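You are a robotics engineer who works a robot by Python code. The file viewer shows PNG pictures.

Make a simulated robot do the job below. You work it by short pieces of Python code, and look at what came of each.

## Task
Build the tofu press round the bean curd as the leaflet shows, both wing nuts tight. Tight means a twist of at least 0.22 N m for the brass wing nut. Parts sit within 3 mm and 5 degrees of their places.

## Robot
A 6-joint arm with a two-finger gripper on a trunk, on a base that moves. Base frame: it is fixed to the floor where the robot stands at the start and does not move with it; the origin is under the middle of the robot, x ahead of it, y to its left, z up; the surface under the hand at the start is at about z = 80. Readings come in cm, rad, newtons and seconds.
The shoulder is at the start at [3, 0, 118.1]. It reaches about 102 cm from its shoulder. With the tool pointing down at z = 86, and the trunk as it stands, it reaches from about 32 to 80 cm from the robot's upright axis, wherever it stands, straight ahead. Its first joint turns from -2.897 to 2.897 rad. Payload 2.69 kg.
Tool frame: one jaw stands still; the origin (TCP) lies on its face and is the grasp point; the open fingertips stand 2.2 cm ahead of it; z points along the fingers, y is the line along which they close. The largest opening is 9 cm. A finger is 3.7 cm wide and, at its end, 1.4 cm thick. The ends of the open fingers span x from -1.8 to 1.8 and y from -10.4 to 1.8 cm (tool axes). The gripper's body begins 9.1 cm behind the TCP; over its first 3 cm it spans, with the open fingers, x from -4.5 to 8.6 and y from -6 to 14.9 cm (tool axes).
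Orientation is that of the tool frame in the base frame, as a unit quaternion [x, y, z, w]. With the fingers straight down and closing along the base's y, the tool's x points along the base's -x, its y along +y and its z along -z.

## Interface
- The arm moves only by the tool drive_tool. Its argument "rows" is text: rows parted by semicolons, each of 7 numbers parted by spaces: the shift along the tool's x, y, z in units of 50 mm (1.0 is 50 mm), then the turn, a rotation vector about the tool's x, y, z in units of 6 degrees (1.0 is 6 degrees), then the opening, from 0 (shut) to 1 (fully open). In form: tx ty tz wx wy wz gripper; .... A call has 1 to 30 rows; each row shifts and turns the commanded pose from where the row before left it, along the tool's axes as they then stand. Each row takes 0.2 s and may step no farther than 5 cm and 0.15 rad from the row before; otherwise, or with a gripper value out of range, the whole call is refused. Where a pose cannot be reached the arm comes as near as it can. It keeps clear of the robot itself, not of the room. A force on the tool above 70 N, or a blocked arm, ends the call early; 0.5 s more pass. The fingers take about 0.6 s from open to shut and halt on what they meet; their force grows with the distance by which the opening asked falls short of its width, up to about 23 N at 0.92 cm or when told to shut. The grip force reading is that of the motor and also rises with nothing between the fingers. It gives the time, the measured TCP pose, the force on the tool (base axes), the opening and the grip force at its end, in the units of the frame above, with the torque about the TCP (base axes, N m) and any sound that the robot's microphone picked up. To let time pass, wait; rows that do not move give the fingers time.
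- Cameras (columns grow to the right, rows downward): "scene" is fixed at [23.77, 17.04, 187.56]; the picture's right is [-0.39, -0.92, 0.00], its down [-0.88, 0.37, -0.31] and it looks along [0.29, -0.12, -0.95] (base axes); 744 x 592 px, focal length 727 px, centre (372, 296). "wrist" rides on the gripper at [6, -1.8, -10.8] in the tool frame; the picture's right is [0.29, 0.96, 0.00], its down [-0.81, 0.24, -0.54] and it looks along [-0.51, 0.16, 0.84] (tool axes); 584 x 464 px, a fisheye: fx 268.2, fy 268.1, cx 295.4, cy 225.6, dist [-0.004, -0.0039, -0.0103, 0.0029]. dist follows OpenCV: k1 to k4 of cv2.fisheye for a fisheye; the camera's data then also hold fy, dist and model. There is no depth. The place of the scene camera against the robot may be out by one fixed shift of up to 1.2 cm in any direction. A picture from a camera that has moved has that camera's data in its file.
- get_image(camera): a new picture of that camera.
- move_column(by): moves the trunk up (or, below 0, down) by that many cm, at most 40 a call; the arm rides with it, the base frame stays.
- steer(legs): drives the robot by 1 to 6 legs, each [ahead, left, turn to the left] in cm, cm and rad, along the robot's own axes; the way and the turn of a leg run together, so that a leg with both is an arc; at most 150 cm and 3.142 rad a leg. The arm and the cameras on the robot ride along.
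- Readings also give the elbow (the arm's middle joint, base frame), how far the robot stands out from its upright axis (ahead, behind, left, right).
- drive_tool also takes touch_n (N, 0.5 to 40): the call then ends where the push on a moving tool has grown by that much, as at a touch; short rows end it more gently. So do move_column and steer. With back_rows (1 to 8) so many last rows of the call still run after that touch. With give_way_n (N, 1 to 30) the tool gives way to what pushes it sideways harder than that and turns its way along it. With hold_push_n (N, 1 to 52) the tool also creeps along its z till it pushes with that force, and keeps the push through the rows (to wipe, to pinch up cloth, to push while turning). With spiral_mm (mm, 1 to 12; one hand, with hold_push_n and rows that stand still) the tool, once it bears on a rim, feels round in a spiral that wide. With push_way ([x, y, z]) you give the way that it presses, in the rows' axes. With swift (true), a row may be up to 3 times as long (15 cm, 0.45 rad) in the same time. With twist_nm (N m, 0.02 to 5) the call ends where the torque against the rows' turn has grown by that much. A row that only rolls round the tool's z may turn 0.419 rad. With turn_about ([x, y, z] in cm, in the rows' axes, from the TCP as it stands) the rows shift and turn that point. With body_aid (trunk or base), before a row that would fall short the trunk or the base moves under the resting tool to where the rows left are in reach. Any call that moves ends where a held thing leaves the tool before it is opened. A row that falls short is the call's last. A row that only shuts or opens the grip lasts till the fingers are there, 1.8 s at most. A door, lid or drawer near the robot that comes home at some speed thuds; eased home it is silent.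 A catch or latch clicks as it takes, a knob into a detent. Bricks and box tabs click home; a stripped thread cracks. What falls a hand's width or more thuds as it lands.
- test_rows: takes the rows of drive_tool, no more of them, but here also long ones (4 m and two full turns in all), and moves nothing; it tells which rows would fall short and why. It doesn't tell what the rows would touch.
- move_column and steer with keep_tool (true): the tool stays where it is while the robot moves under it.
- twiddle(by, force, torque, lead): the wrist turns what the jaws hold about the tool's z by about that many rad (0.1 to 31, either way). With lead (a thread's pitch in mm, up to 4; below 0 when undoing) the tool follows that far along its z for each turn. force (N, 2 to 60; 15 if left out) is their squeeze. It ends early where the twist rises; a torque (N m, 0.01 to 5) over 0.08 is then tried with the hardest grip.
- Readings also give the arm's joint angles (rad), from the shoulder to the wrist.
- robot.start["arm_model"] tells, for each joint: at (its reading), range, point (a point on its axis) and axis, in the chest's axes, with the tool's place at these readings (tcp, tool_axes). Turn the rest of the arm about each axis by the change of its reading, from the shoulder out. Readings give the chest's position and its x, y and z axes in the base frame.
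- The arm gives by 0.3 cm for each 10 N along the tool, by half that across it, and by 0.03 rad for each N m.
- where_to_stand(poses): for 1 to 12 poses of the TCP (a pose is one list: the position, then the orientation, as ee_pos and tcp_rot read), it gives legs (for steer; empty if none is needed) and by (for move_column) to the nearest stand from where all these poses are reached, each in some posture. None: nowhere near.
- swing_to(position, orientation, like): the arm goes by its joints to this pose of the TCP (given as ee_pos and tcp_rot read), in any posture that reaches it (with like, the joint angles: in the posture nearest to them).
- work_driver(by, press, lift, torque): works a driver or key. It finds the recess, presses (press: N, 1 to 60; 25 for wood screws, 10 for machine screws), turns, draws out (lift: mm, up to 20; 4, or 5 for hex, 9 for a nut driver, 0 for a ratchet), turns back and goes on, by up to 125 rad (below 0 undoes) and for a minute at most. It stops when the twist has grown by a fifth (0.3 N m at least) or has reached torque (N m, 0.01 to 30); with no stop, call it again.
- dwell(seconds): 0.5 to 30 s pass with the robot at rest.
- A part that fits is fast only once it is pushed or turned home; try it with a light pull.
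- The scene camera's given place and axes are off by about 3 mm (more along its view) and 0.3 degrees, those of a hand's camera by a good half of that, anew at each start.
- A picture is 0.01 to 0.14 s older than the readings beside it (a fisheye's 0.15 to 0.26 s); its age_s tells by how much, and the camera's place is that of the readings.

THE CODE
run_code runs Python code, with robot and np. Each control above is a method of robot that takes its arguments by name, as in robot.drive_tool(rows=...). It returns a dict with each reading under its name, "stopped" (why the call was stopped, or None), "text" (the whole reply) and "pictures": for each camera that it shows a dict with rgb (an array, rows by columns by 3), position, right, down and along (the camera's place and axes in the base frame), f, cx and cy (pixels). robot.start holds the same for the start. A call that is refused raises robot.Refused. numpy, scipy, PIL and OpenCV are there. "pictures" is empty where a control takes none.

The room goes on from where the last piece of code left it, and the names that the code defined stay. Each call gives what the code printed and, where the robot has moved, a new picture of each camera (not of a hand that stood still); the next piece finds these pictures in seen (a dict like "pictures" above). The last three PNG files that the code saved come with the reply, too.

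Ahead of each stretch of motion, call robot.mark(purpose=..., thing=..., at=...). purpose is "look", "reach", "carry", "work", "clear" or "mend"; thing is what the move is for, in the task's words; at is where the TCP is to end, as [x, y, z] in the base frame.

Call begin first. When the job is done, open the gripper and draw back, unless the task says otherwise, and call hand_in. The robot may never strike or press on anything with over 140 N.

Request:
begin()

```text
The code runs in /workdir/runs/start0.
t: 0.0
ee_pos: [45.73, -19.78, 114.74]
tcp_rot: [0.0, 1.0, 0.0, -0.001]
force: [-0.6, 1.1, 0.3]
ft_torque: [0.02, -0.02, 0.01]
grip_width: 8.99
finger_force: 0.1
joint angles: [0.433, 0.244, 0.0, 1.923, 0.0, 0.972, -0.433]
elbow: [15.33, -5.66, 156.36]
trunk travel left (down, up): [-25.0, 29.0]
robot x, y, heading: [-0.33, -0.69, -0.002]
stands out: [51.7, 27.0, 27.0, 30.5]
chest position: [0.27, -0.21, 118.04]
chest axes: [[1.0, 0.0, -0.0023], [0.0, 1.0, 0.0009], [0.0023, -0.0009, 1.0]]
at 0 s; pictures: scene, wrist
```

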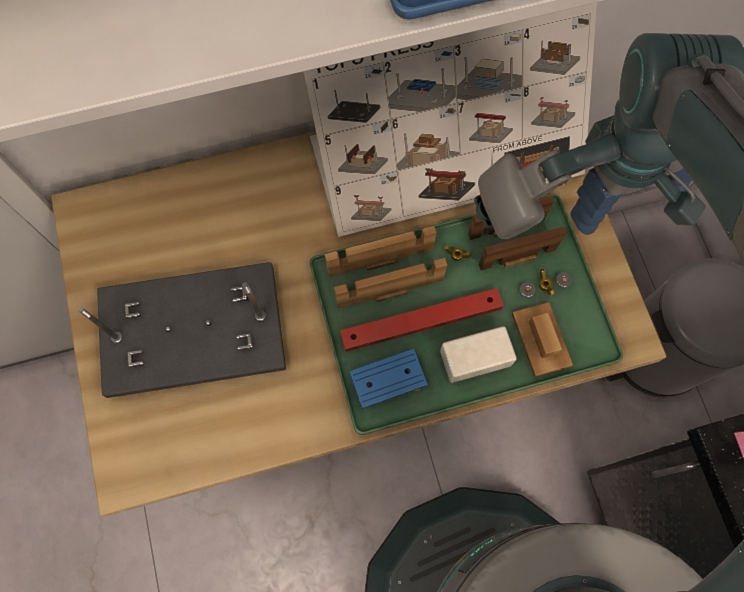

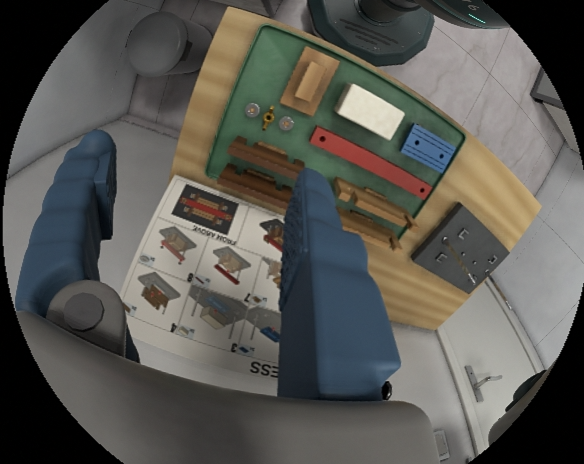

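```python
import numpy as np, cv2
from PIL import Image
print(robot.start.keys())
print(robot.start['arm_model'])
P=robot.start['pictures']
for k in P:
    print(k,{a:b for a,b in P[k].items() if a!='rgb'})
def crop(img,box,s,name):
    im=Image.fromarray(img).crop(box)
    im=im.resize((int(im.width*s),int(im.height*s)),Image.LANCZOS); im.save(name)
sc=P['scene']['rgb']
crop(sc,(300,0,610,245),4.5,'a.png')
crop(sc,(300,180,640,440),4,'b.png')
crop(sc,(60,240,310,410),5,'c.png')
```

```text
dict_keys(['stopped', 'text', 't', 'ee_pos', 'tcp_rot', 'force', 'ft_torque', 'grip_width', 'finger_force', 'joint angles', 'elbow', 'trunk travel left (down, up)', 'robot x, y, heading', 'stands out', 'chest position', 'chest axes', 'pictures', 'arm_model'])
{'at': [0.43319, 0.24435, 0.0, 1.9237, 0.00052, 0.97232, -0.43354], 'range': [[-2.86234, 2.86234], [-1.46608, 2.05949], [0.0, 0.0], [0.03491, 2.56563], [-2.86234, 2.86234], [-2.00713, 2.00713], [-3.00197, 3.00197]], 'point': [[2.77, 0.09, -17.24], [2.73, 0.11, 0.07], [5.37, -1.12, 11.89], [15.03, -5.59, 38.51], [26.04, -10.69, 35.07], [45.19, -19.54, 20.81], [45.21, -19.54, 13.81]], 'axis': [[0.0023, -0.0009, -1.0], [0.4198, 0.9076, 0.0002], [0.0, 0.0, 0.0], [0.4198, 0.9076, 0.0002], [0.7518, -0.3477, -0.5603], [0.4201, 0.9075, 0.0006], [0.0036, -0.001, -1.0]], 'slides': [False, False, False, False, False, False, False], 'tcp': [45.27, -19.56, -2.99], 'tool_axes': [[-1.0, 0.0, -0.0036], [0.0, 1.0, -0.001], [0.0036, -0.001, -1.0]]}
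scene {'position': array([ 23.77,  17.04, 187.56]), 'right': array([-0.3875, -0.9219,  0.    ]), 'down': array([-0.8757,  0.3681, -0.3125]), 'along': array([ 0.2881, -0.1211, -0.9499]), 'f': 727.0, 'cx': 372.0, 'cy': 296.0, 'age_s': 0.041}
wrist {'position': array([ 40.02, -21.4 , 125.55]), 'right': array([-0.2882,  0.9576,  0.001 ]), 'down': array([0.8088, 0.2428, 0.5356]), 'along': array([ 0.5126,  0.1552, -0.8445]), 'f': 268.2, 'cx': 295.4, 'cy': 225.6, 'fy': 268.1, 'dist': array([-0.004 , -0.0039, -0.0103,  0.0029]), 'model': 'fisheye', 'age_s': 0.215}
at 0 s; pictures: a.png, b.png, c.png
```

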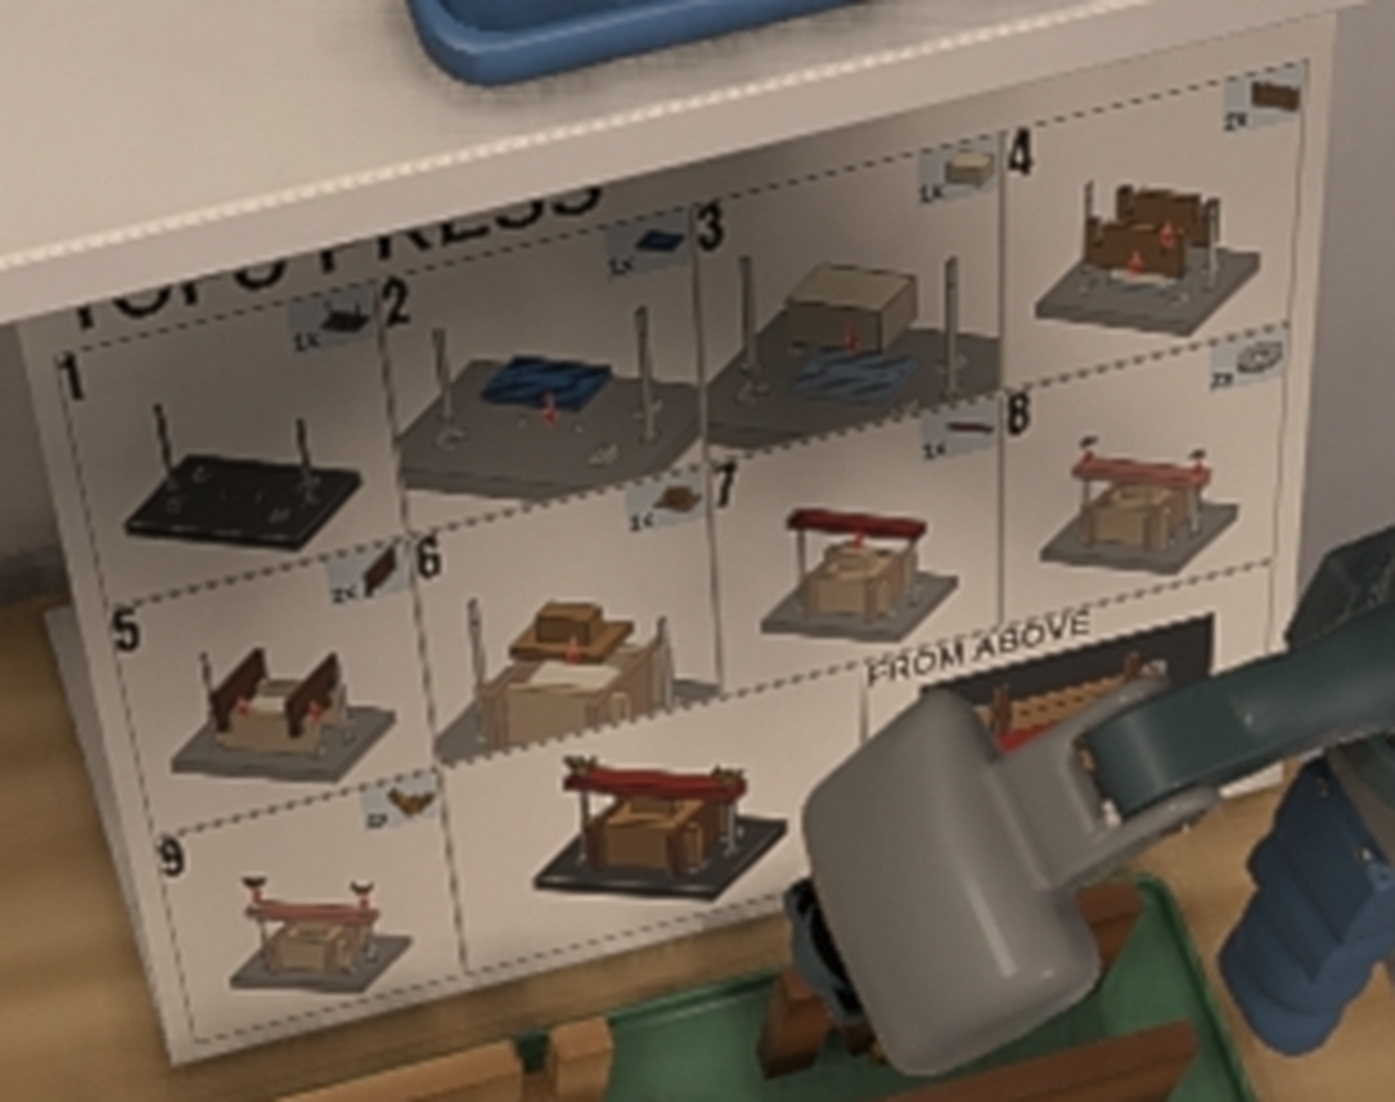

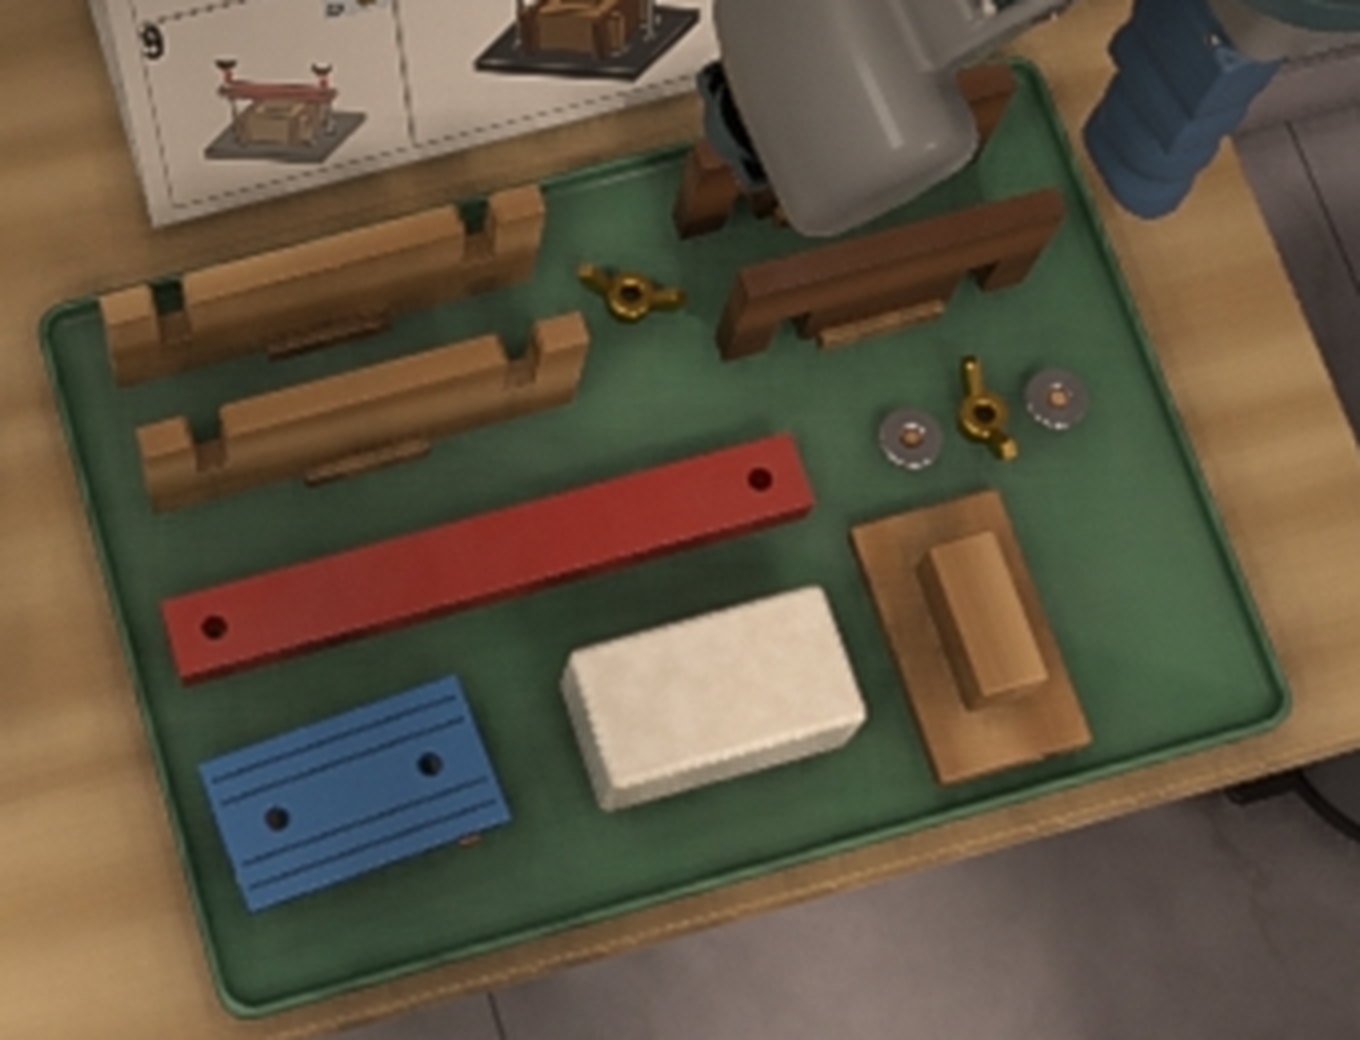

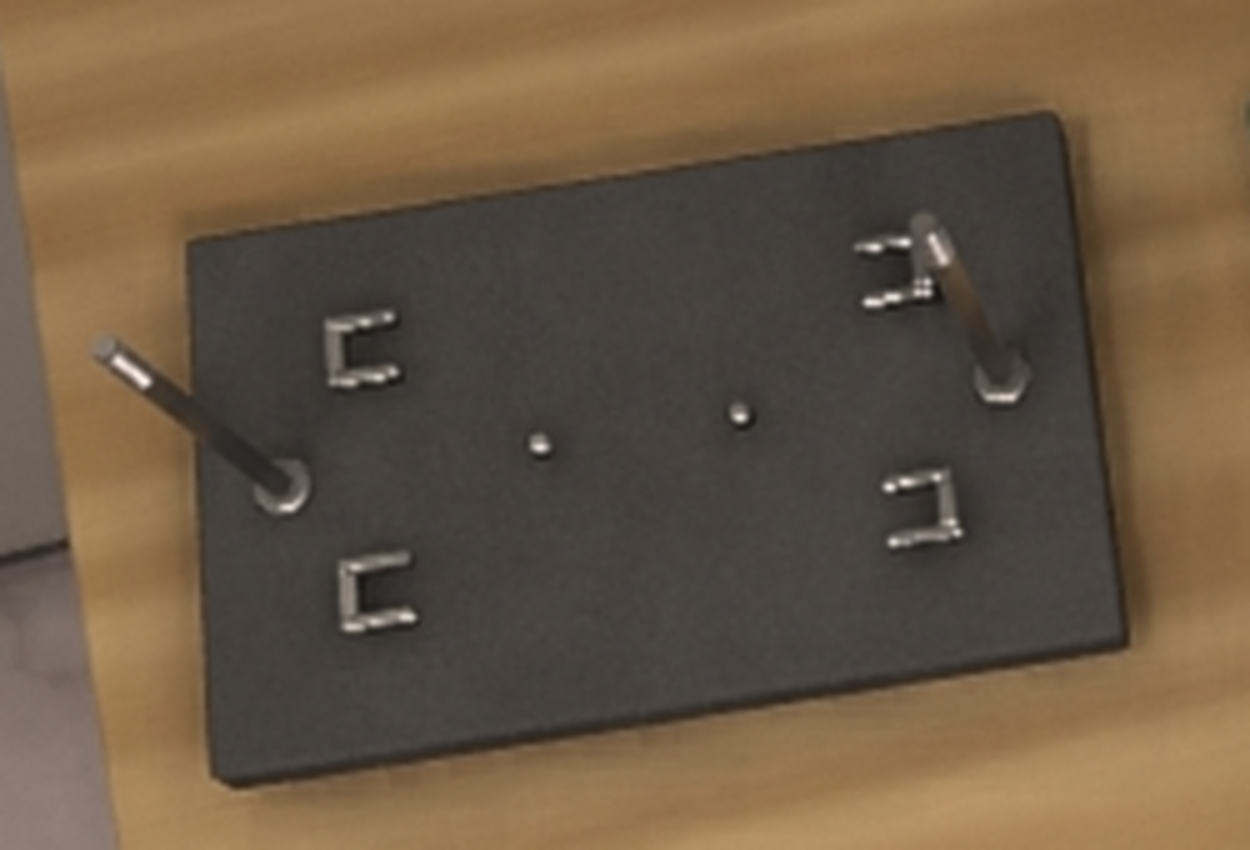

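```python
from scipy.spatial.transform import Rotation as Rot
def grab(cam,n=6):
    acc=None
    for i in range(n):
        r=robot.get_image(camera=cam)
        p=r['pictures'][cam]
        acc=p['rgb'].astype(float) if acc is None else acc+p['rgb']
    p=dict(p); p['rgb']=(acc/n).round().astype(np.uint8); p['f32']=acc/n
    return p
def axes(p): return np.array([p['right'],p['down'],p['along']])
def ray(p,u,v):
    u=np.asarray(u,float);v=np.asarray(v,float)
    x=(u-p['cx'])/p['f']; y=(v-p['cy'])/p.get('fy',p['f'])
    if p.get('model')=='fisheye':
        rd=np.hypot(x,y); th=rd.copy(); k=p['dist']
        for _ in range(12):
            t2=th*th; fv=th*(1+k[0]*t2+k[1]*t2**2+k[2]*t2**3+k[3]*t2**4)-rd
            df=1+3*k[0]*t2+5*k[1]*t2**2+7*k[2]*t2**3+9*k[3]*t2**4
            th=th-fv/df
        s=np.sin(th)/np.maximum(rd,1e-9); d=np.stack([x*s,y*s,np.cos(th)],-1)
    else:
        d=np.stack([x,y,np.ones_like(x)],-1); d/=np.linalg.norm(d,axis=-1,keepdims=True)
    return d@axes(p)
def proj(p,X):
    X=np.asarray(X,float); c=(X-p['position'])@axes(p).T
    if p.get('model')=='fisheye':
        r=np.hypot(c[...,0],c[...,1]); th=np.arctan2(r,c[...,2]); k=p['dist']; t2=th*th
        rd=th*(1+k[0]*t2+k[1]*t2**2+k[2]*t2**3+k[3]*t2**4); s=rd/np.maximum(r,1e-9)
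        return np.stack([p['cx']+p['f']*c[...,0]*s,p['cy']+p['fy']*c[...,1]*s],-1)
    return np.stack([p['cx']+p['f']*c[...,0]/c[...,2],p['cy']+p['f']*c[...,1]/c[...,2]],-1)
def onz(p,u,v,z):
    d=ray(p,u,v); t=(z-p['position'][2])/d[...,2]
    return p['position']+d*np.asarray(t)[...,None]
def tri(obs):
    A=np.zeros((3,3));b=np.zeros(3)
    for p,u,v in obs:
        d=ray(p,u,v); M=np.eye(3)-np.outer(d,d); A+=M; b+=M@p['position']
    X=np.linalg.solve(A,b)
    return X,[np.round(proj(p,X)-[u,v],1) for p,u,v in obs]
def planeview(p,O,U,V,w,h,s):
    # O top-left, U right, V down ; w,h cm ; s px/cm
    a=(np.arange(int(w*s))+.5)/s; b=(np.arange(int(h*s))+.5)/s
    X=np.asarray(O,float)+a[None,:,None]*np.asarray(U,float)+b[:,None,None]*np.asarray(V,float)
    uv=proj(p,X).astype(np.float32)
    return cv2.remap(p['rgb'],uv[...,0],uv[...,1],cv2.INTER_CUBIC)
def ortho(p,x0,x1,y0,y1,z,s,name=None,grid=5,gain=1.0):
    im=planeview(p,[x1,y1,z],[0,-1,0],[-1,0,0],y1-y0,x1-x0,s)
    im=np.clip(im*gain,0,255).astype(np.uint8).copy()
    if grid:
        ov=im.copy()
        for x in np.arange(np.ceil(x0/grid)*grid,x1,grid):
            r=int((x1-x)*s); cv2.line(ov,(0,r),(im.shape[1],r),(0,255,255),1); cv2.putText(im,'%g'%x,(2,r-2),0,0.45,(255,255,0),1)
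        for y in np.arange(np.ceil(y0/grid)*grid,y1,grid):
            c=int((y1-y)*s); cv2.line(ov,(c,0),(c,im.shape[0]),(0,255,255),1); cv2.putText(im,'%g'%y,(c+2,12),0,0.45,(255,255,0),1)
        im=cv2.addWeighted(im,0.75,ov,0.25,0)
    if name: Image.fromarray(im).save(name)
    return im
S0=grab('scene',10); W0=grab('wrist',10)
print(W0['position'],S0['position'])
ortho(S0,20,80,-35,60,80,15,'a.png')
ortho(W0,20,80,-35,60,80,15,'b.png')
crop(np.ascontiguousarray(W0['rgb'][::-1,::-1]),(584-320,464-380,584-110,464-160),5,'c.png')
```

```text
[ 40.02 -21.4  125.55] [ 23.77  17.04 187.56]
at 0 s; pictures: a.png, b.png, c.png
```

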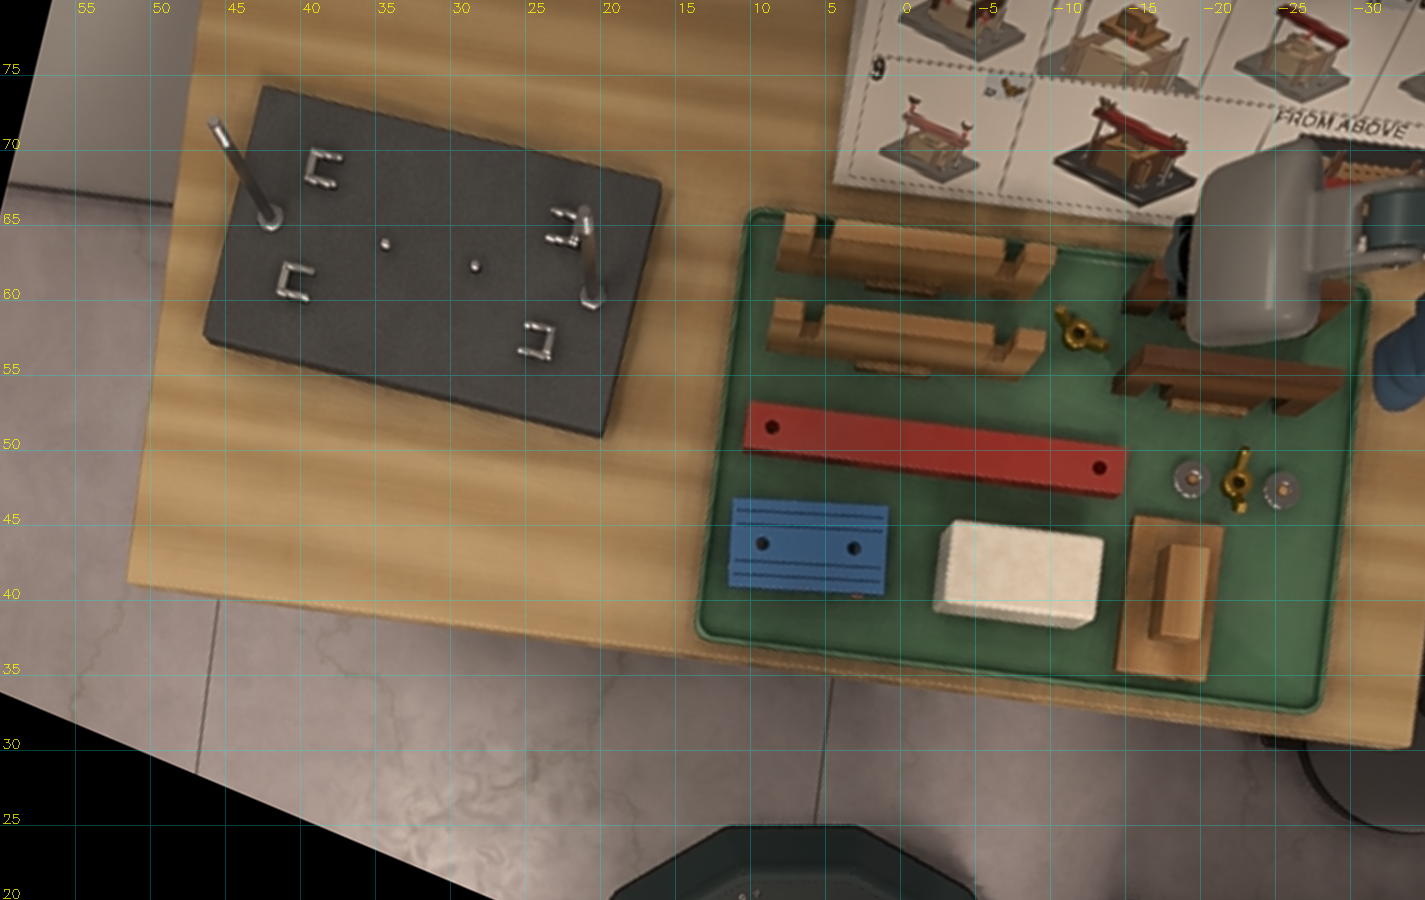

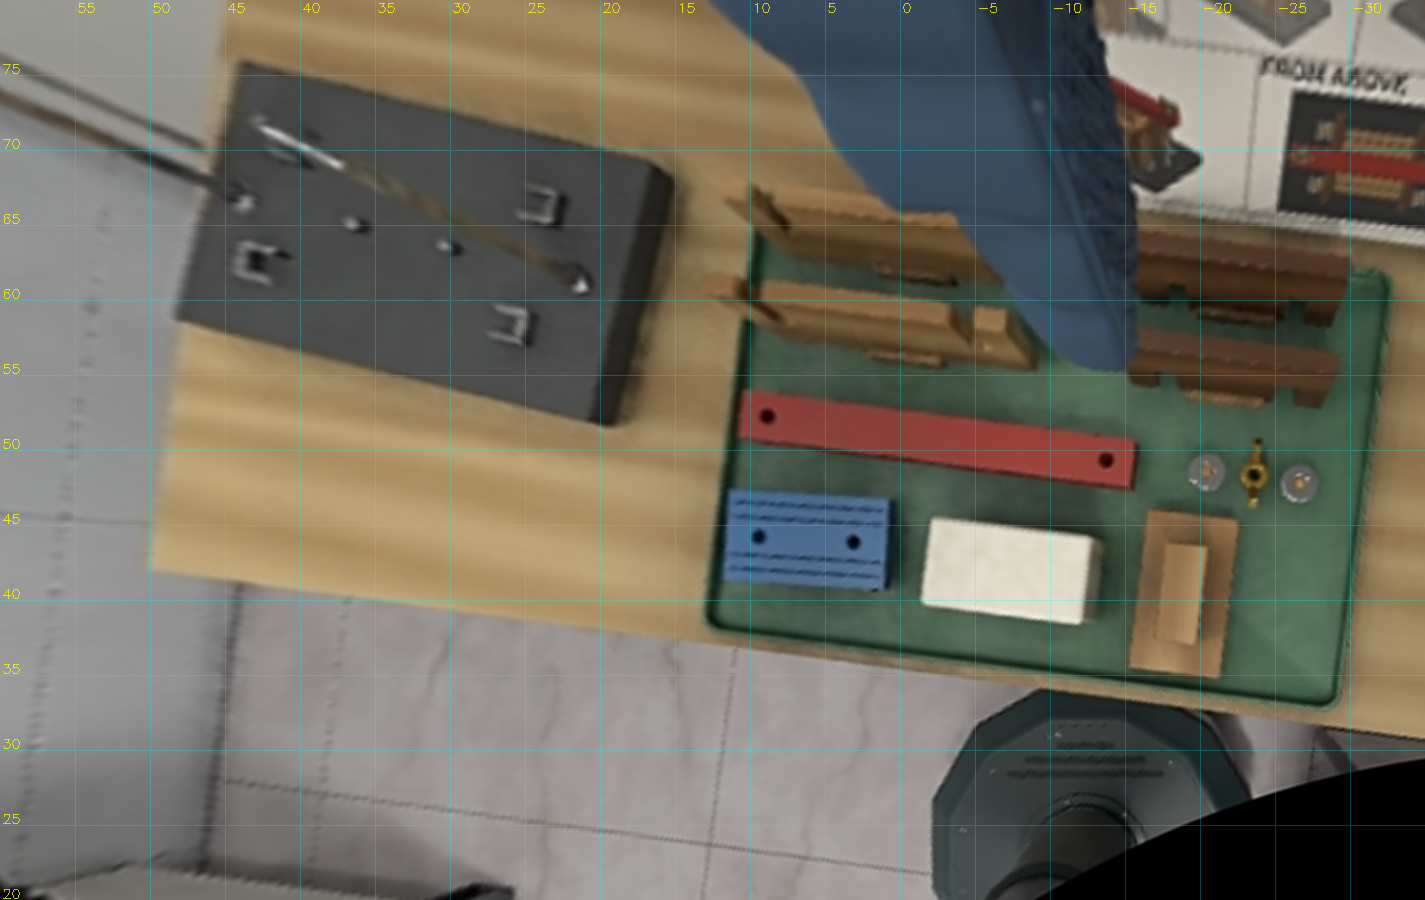

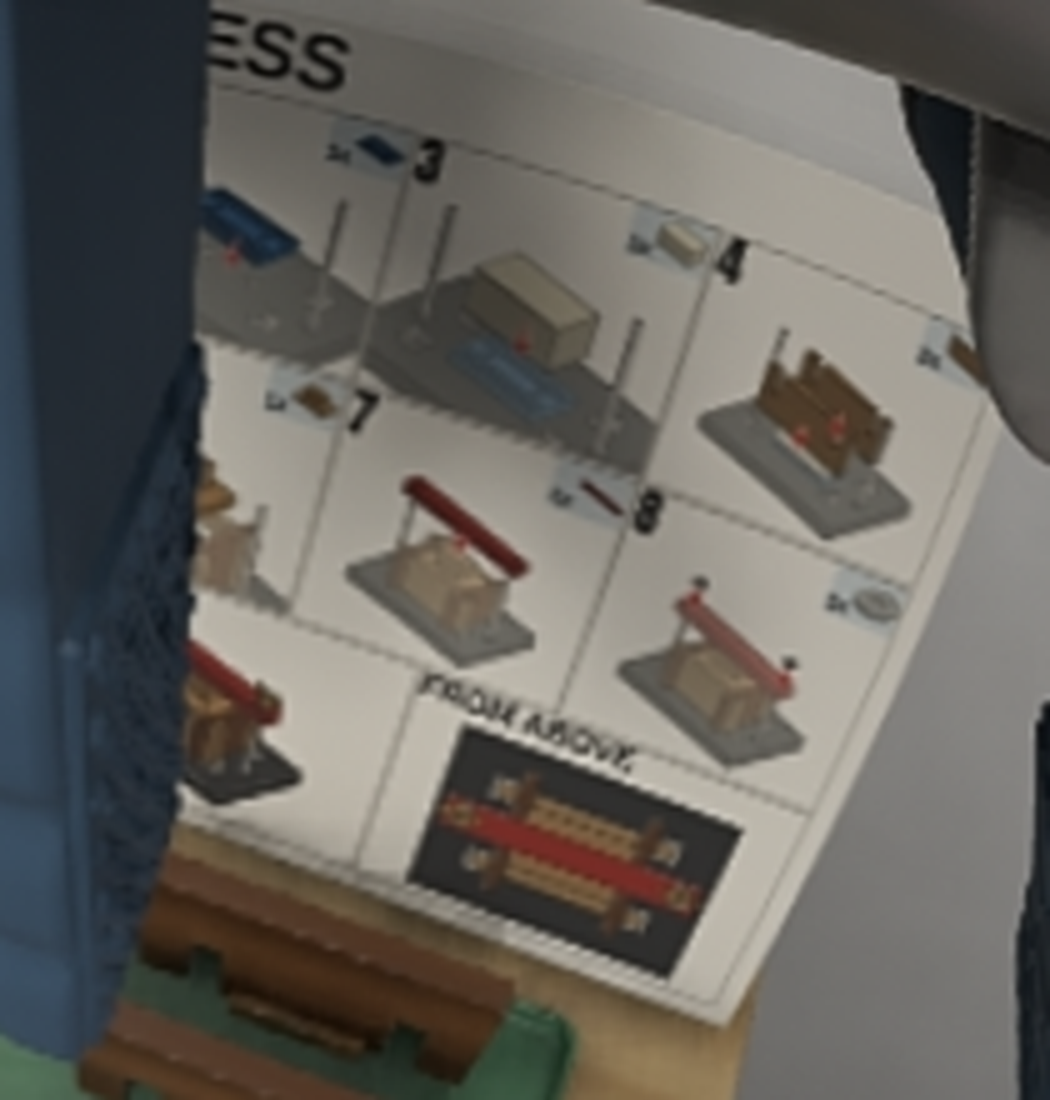

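```python
im=cv2.resize(W0['rgb'],None,fx=2.5,fy=2.5,interpolation=cv2.INTER_CUBIC)
for z in [110,115,120,125,130]:
    a=onz(S0,0,139,z); b=onz(S0,590,2,z)
    print(z,a.round(1),b.round(1))
    X=a+(b-a)*np.linspace(0,1.5,40)[:,None]
    uv=(proj(W0,X)+.5)*2.5
    cv2.polylines(im,[uv.astype(np.int32)],False,(255,0,0),1); cv2.putText(im,str(z),tuple(uv[0].astype(int)),0,0.5,(255,0,0),1)
Image.fromarray(im).save('a.png')
print('table back', onz(S0,52,194,80), onz(S0,308,135,80))
src=np.float32([[312.5,78.5],[590,13.5],[580,168],[342,231]])
dst=np.float32([[40,40],[1440,40],[1440,1040],[40,1040]])
H=cv2.getPerspectiveTransform(src,dst)
w=cv2.warpPerspective(S0['f32'].astype(np.float32),H,(1480,1080),flags=cv2.INTER_LANCZOS4)
w=w+0.8*(w-cv2.GaussianBlur(w,(0,0),4))
Image.fromarray(np.clip(w*1.35,0,255).astype(np.uint8)).save('b.png')
```

```text
110 [ 83.1  40.9 110. ] [ 73.3 -34.4 110. ]
115 [ 79.3  39.3 115. ] [ 70.1 -31.1 115. ]
120 [ 75.5  37.8 120. ] [ 66.9 -27.8 120. ]
125 [ 71.7  36.3 125. ] [ 63.7 -24.5 125. ]
130 [ 67.8  34.7 130. ] [ 60.5 -21.2 130. ]
table back [92.80445146 44.70506368 80.        ] [86.80708588  2.20584914 80.        ]
at 0 s; pictures: a.png, b.png
```

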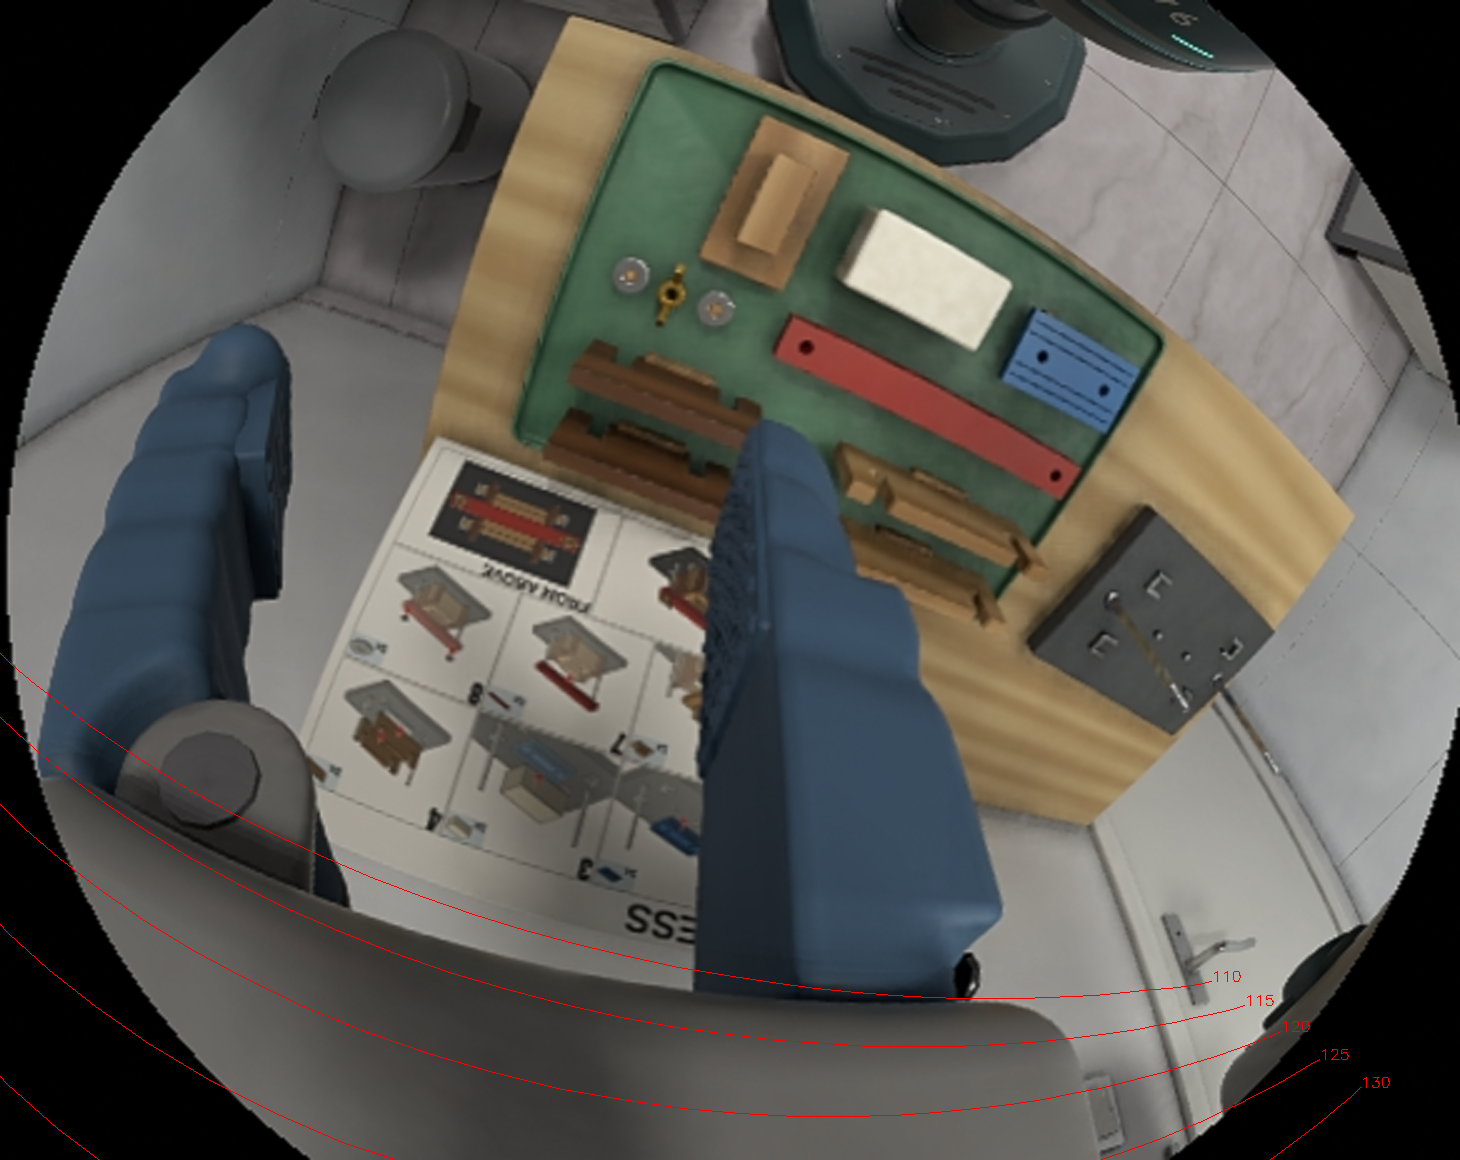

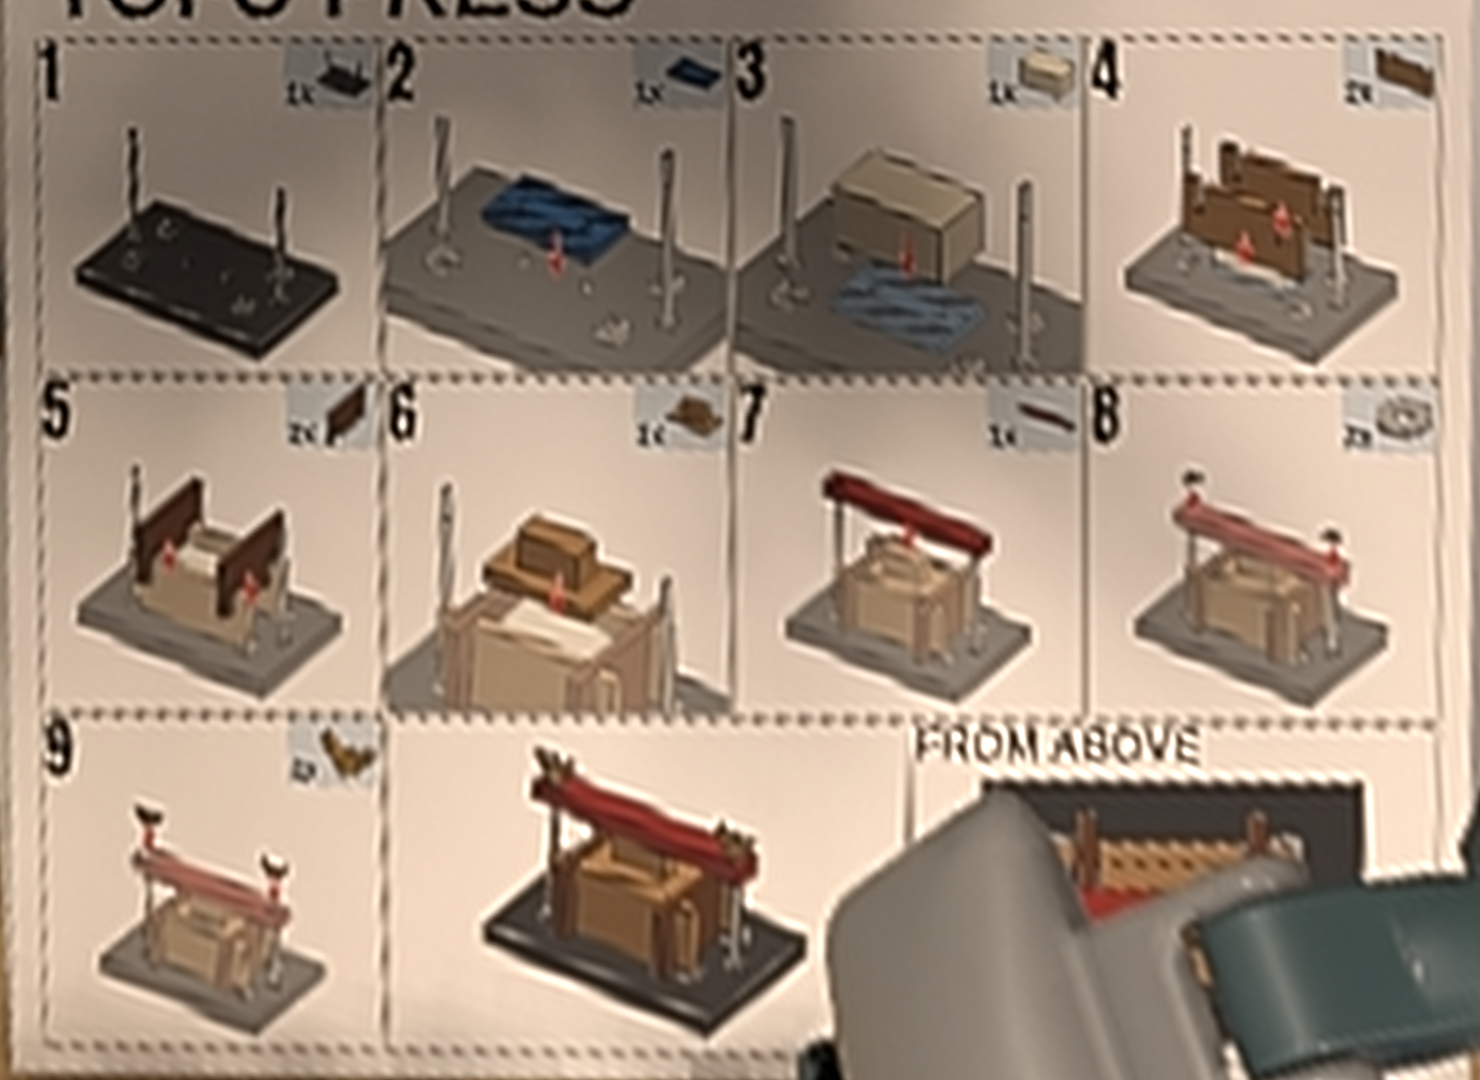

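```python
def zoom(p,pts,r=14,s=10,name='a.png',cols=5,gain=1.2):
    tiles=[]
    for (u,v) in pts:
        M=np.float32([[1/s,0,u-r],[0,1/s,v-r]])
        t=cv2.warpAffine(p['rgb'],M,(2*r*s,2*r*s),flags=cv2.INTER_CUBIC|cv2.WARP_INVERSE_MAP)
        t=np.clip(t*gain,0,255).astype(np.uint8)
        cv2.drawMarker(t,(r*s,r*s),(0,255,255),cv2.MARKER_CROSS,14,1)
        cv2.putText(t,'%.1f,%.1f'%(u,v),(3,14),0,0.5,(255,255,0),1); t[-1]=255;t[:,-1]=255
        tiles.append(t)
    while len(tiles)%cols: tiles.append(np.zeros_like(tiles[0]))
    Image.fromarray(np.vstack([np.hstack(tiles[i:i+cols]) for i in range(0,len(tiles),cols)])).save(name)
def blob(p,u,v,r=6,ch=2,dark=True):
    g=p['rgb'].astype(float)[...,ch] if isinstance(ch,int) else p['rgb'].astype(float)@np.array(ch)
    if not dark: g=-g
    for _ in range(3):
        yy,xx=np.mgrid[int(v)-r-1:int(v)+r+3,int(u)-r-1:int(u)+r+3]
        d=np.hypot(xx-u,yy-v); w=g[yy,xx]
        bg=np.median(w[(d>r-1.5)&(d<=r)]); lo=w[d<=r].min()
        wt=np.clip((bg-w)/(bg-lo)-0.25,0,0.5)*(d<=r)
        u=(wt*xx).sum()/wt.sum(); v=(wt*yy).sum()/wt.sum()
    return u,v
s={};w={}
s['bl1']=blob(S0,369,384.5,6,2); s['bl2']=blob(S0,407,371,6,2)
s['bar1']=blob(S0,353,336.5,6,0); s['bar2']=blob(S0,489.5,299.5,6,0)
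s['wa1']=blob(S0,527.5,289,5,[1,0,-1],False); s['wa2']=blob(S0,564,279,5,[1,0,-1],False)
s['nut1']=blob(S0,545.5,283,4,0)
w['bl1']=blob(W0,441,156,5,2); w['bl2']=blob(W0,416.5,142,5,2)
w['bar1']=blob(W0,422,190,5,0); w['bar2']=blob(W0,322,138.5,6,0)
w['wa1']=blob(W0,286,123.5,5,[1,0,-1],False); w['wa2']=blob(W0,251.5,109.5,5,[1,0,-1],False)
w['nut1']=blob(W0,268.5,117,4,0)
s.update(pin1=(167.5,328.3),pin2=(207.5,322.2),rod1=(80.5,310),rod2=(244.2,284.5),tc1=(100.5,515.5),tc2=(666,357),tc3=(52,194))
w.update(pin1=(474.5,262),pin2=(463,253.5),rod1=(510,308),rod2=(474.5,283),tc1=(541,206),tc2=(227.5,6),tc3=(436,330))
zoom(S0,list(s.values()),name='a.png'); zoom(W0,list(w.values()),name='b.png')
for k in s:
    X,res=tri([(S0,*s[k]),(W0,*w[k])]); print(k,X.round(2),res)
```

```text
bl1 [43.95  9.2  80.19] [array([-0.8, -1.4]), array([ 0.3, -1.2])]
bl2 [43.65  3.1  79.9 ] [array([-0.7, -1.2]), array([ 0.2, -1. ])]
bar1 [51.77  8.54 80.35] [array([-0.8, -2.1]), array([ 0.6, -1.6])]
bar2 [ 49.28 -13.61  78.94] [array([-0.7, -1.3]), array([ 0.3, -1.3])]
wa1 [ 48.89 -20.45  77.23] [array([-0.6, -1.1]), array([ 0.2, -1. ])]
wa2 [ 48.31 -27.12  75.99] [array([-0.4, -0.7]), array([ 0.1, -0.7])]
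nut1 [ 48.74 -23.79  76.64] [array([-0.6, -1. ]), array([ 0.2, -1. ])]
pin1 [63.5  33.97 81.8 ] [array([-0.7, -2.6]), array([ 0.7, -1.4])]
pin2 [62.12 28.1  81.71] [array([-0.7, -2.7]), array([ 0.8, -1.6])]
rod1 [65.4  41.58 95.58] [array([-0.8, -4. ]), array([ 1.1, -1.9])]
rod2 [60.17 20.37 95.8 ] [array([-0.6, -3.2]), array([ 1.1, -2. ])]
tc1 [41.79 52.04 78.46] [array([-1.4, -2.6]), array([ 0.4, -1.4])]
tc2 [ 30.18 -36.4   75.86] [array([3.2, 0.1]), array([1.8, 1.5])]
tc3 [93.87 44.76 79.26] [array([-0.1, -3.3]), array([ 0.9, -1.3])]
at 0 s; pictures: a.png, b.png
```

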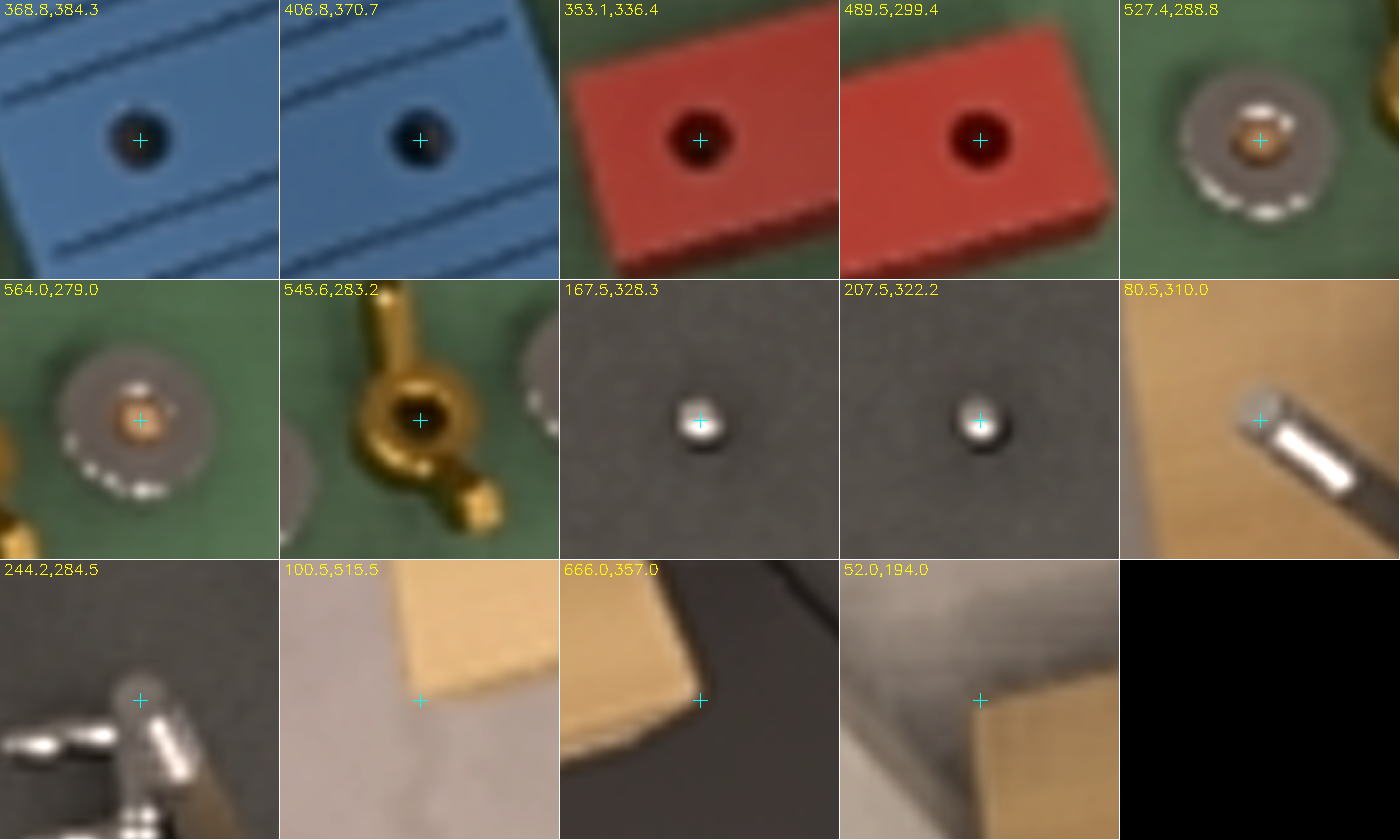

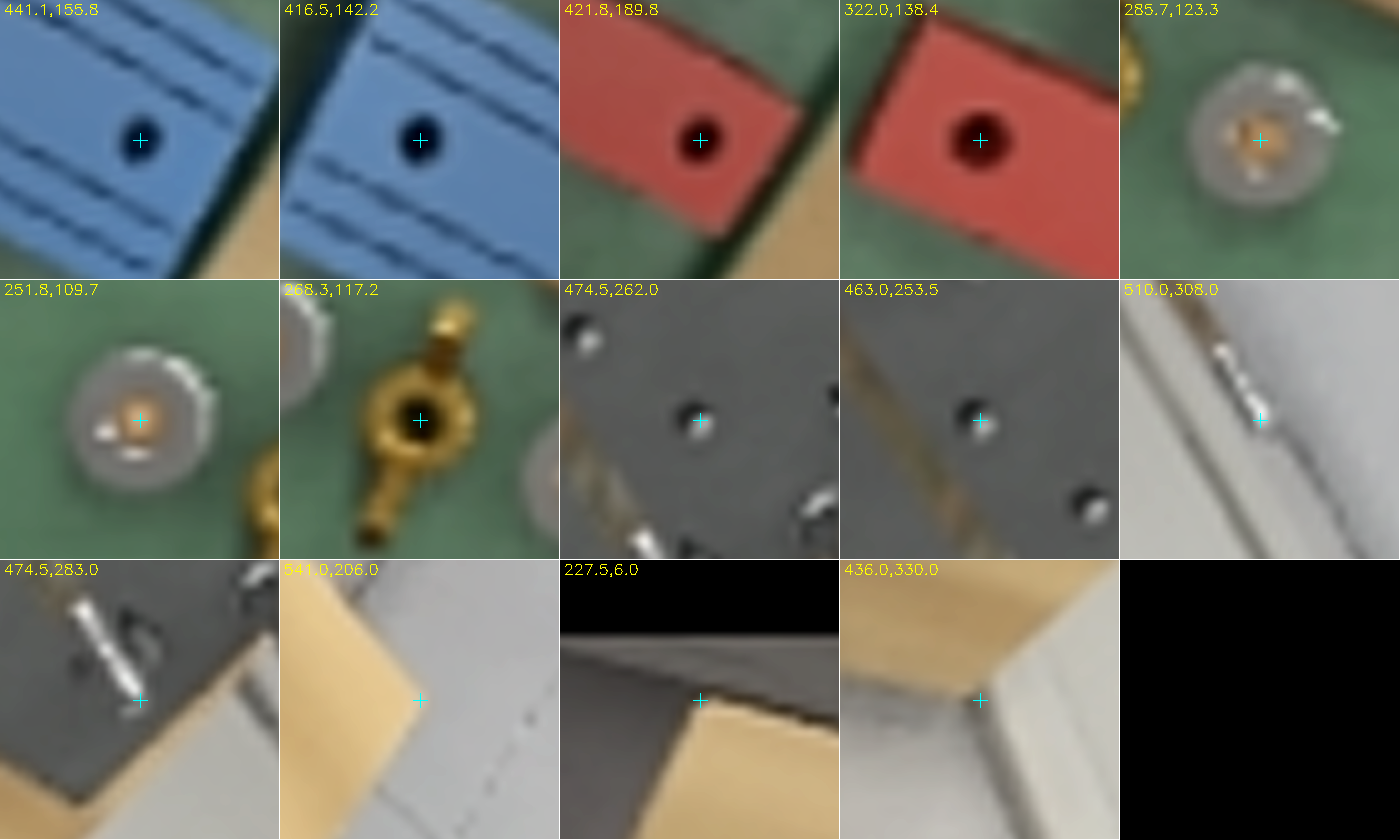

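```python
from scipy.spatial.transform import Slerp
print(robot.start['ee_pos'],robot.start['tcp_rot'])
R0=Rot.from_quat([0,1,0,0])
def Rz(deg): return Rot.from_euler('z',deg,degrees=True)*R0
def yaw_of(R):
    y=R.apply([0,1,0]); return np.degrees(np.arctan2(-y[0],y[1]))
class St: pass
st=St(); st.last=robot.start; st.p=np.array(robot.start['ee_pos'],float); st.R=Rot.from_quat(robot.start['tcp_rot']); st.g=1.0
def meas(r=None):
    r=r or st.last
    return np.array(r['ee_pos'],float),Rot.from_quat(r['tcp_rot'])
def rows_from(poses,p0=None,R_0=None):
    p=st.p if p0 is None else p0; R=st.R if R_0 is None else R_0; out=[]
    for (q,Q,g) in poses:
        d=R.inv().apply(np.asarray(q)-p)/5.0; wv=(R.inv()*Q).as_rotvec()/np.radians(6)
        out.append(' '.join('%.5f'%a for a in [*d,*wv,min(1,max(0,g))])); p=np.asarray(q,float);R=Q
    return '; '.join(out)
def path(wps,step=3.5,rstep=0.13,ease=True,smooth=True,p0=None,R_0=None,g0=None):
    # wps: list of (pos,R,grip). returns evenly timed poses, corners rounded
    P=[st.p if p0 is None else p0]+[np.asarray(w[0],float) for w in wps]
    Rs=[st.R if R_0 is None else R_0]+[w[1] for w in wps]; G=[st.g if g0 is None else g0]+[w[2] for w in wps]
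    L=[max(np.linalg.norm(P[i+1]-P[i])/step,(Rs[i].inv()*Rs[i+1]).magnitude()/rstep,1e-3) for i in range(len(wps))]
    T=np.r_[0,np.cumsum(L)]; tot=T[-1]
    if ease and tot>2.5:
        n=int(np.ceil(tot+1)); wt=np.ones(n); wt[0]=wt[-1]=0.5
    else:
        n=max(1,int(np.ceil(tot-1e-6))); wt=np.ones(n)
    ts=np.minimum(np.cumsum(wt)/wt.sum()*tot,tot)
    sl=Slerp(T,Rot.concatenate(Rs)); P=np.array(P)
    f=lambda t:np.array([np.interp(t,T,P[:,k]) for k in range(3)])
    out=[]
    for i,t in enumerate(ts):
        q=f(t)
        if smooth and 0<i<n-1:
            h=min(0.5,t,tot-t); q=(f(t-h)+q+f(t+h))/3
        out.append((q,sl(t),float(np.interp(t,T,G))))
    return out
def show(r):
    p,R=meas(r); zt=R.apply([0,0,1])
    print('t',r['t'],'pos',p,'yaw %.2f'%yaw_of(R),'lean',np.round(zt[:2],4),'err',np.round(p-st.p,2),'F',r['force'],'T',r['ft_torque'],'w',r['grip_width'],'ff',r['finger_force'],'stop',r['stopped'])
    extra=[k for k in r if k not in robot.start]
    for k in extra: print('   ',k,r[k])
def run(poses,verbose=False,**kw):
    r=None
    for i in range(0,len(poses),30):
        ch=poses[i:i+30]
        r=robot.drive_tool(rows=rows_from(ch),**kw); st.last=r
        st.p,st.R,st.g=np.asarray(ch[-1][0],float),ch[-1][1],ch[-1][2]
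        show(r)
        if verbose or r['stopped']: print(r['text'])
        if r['stopped']:
            st.p,st.R=meas(r); break
    return r
def test(poses):
    r=robot.test_rows(rows=rows_from(poses)); print(r['text'])
test([([43,-7,105],Rz(43),0.9),([40.8,5.3,95],Rz(86.7),0.85),([40.8,5.3,82],Rz(86.7),0.85),([40.8,5.3,100],Rz(86.7),0.85),([60,31.5,100],Rz(76.4),0.85),([60,31.5,84],Rz(76.4),0.85)])
test([([43,-7,105],Rz(43),0.9),([38.5,-8.5,95],Rz(83),0.85),([38.5,-8.5,83],Rz(83),0.85),([38.5,-8.5,100],Rz(83),0.85),([65.5,41,100],Rz(76.4),0.85),([65.5,41,95],Rz(76.4),0.85)])
```

```text
[45.73, -19.78, 114.74] [0.0, 1.0, 0.0, -0.001]
every row is in reach
every row is in reach
at 0 s; pictures: scene, wrist
```

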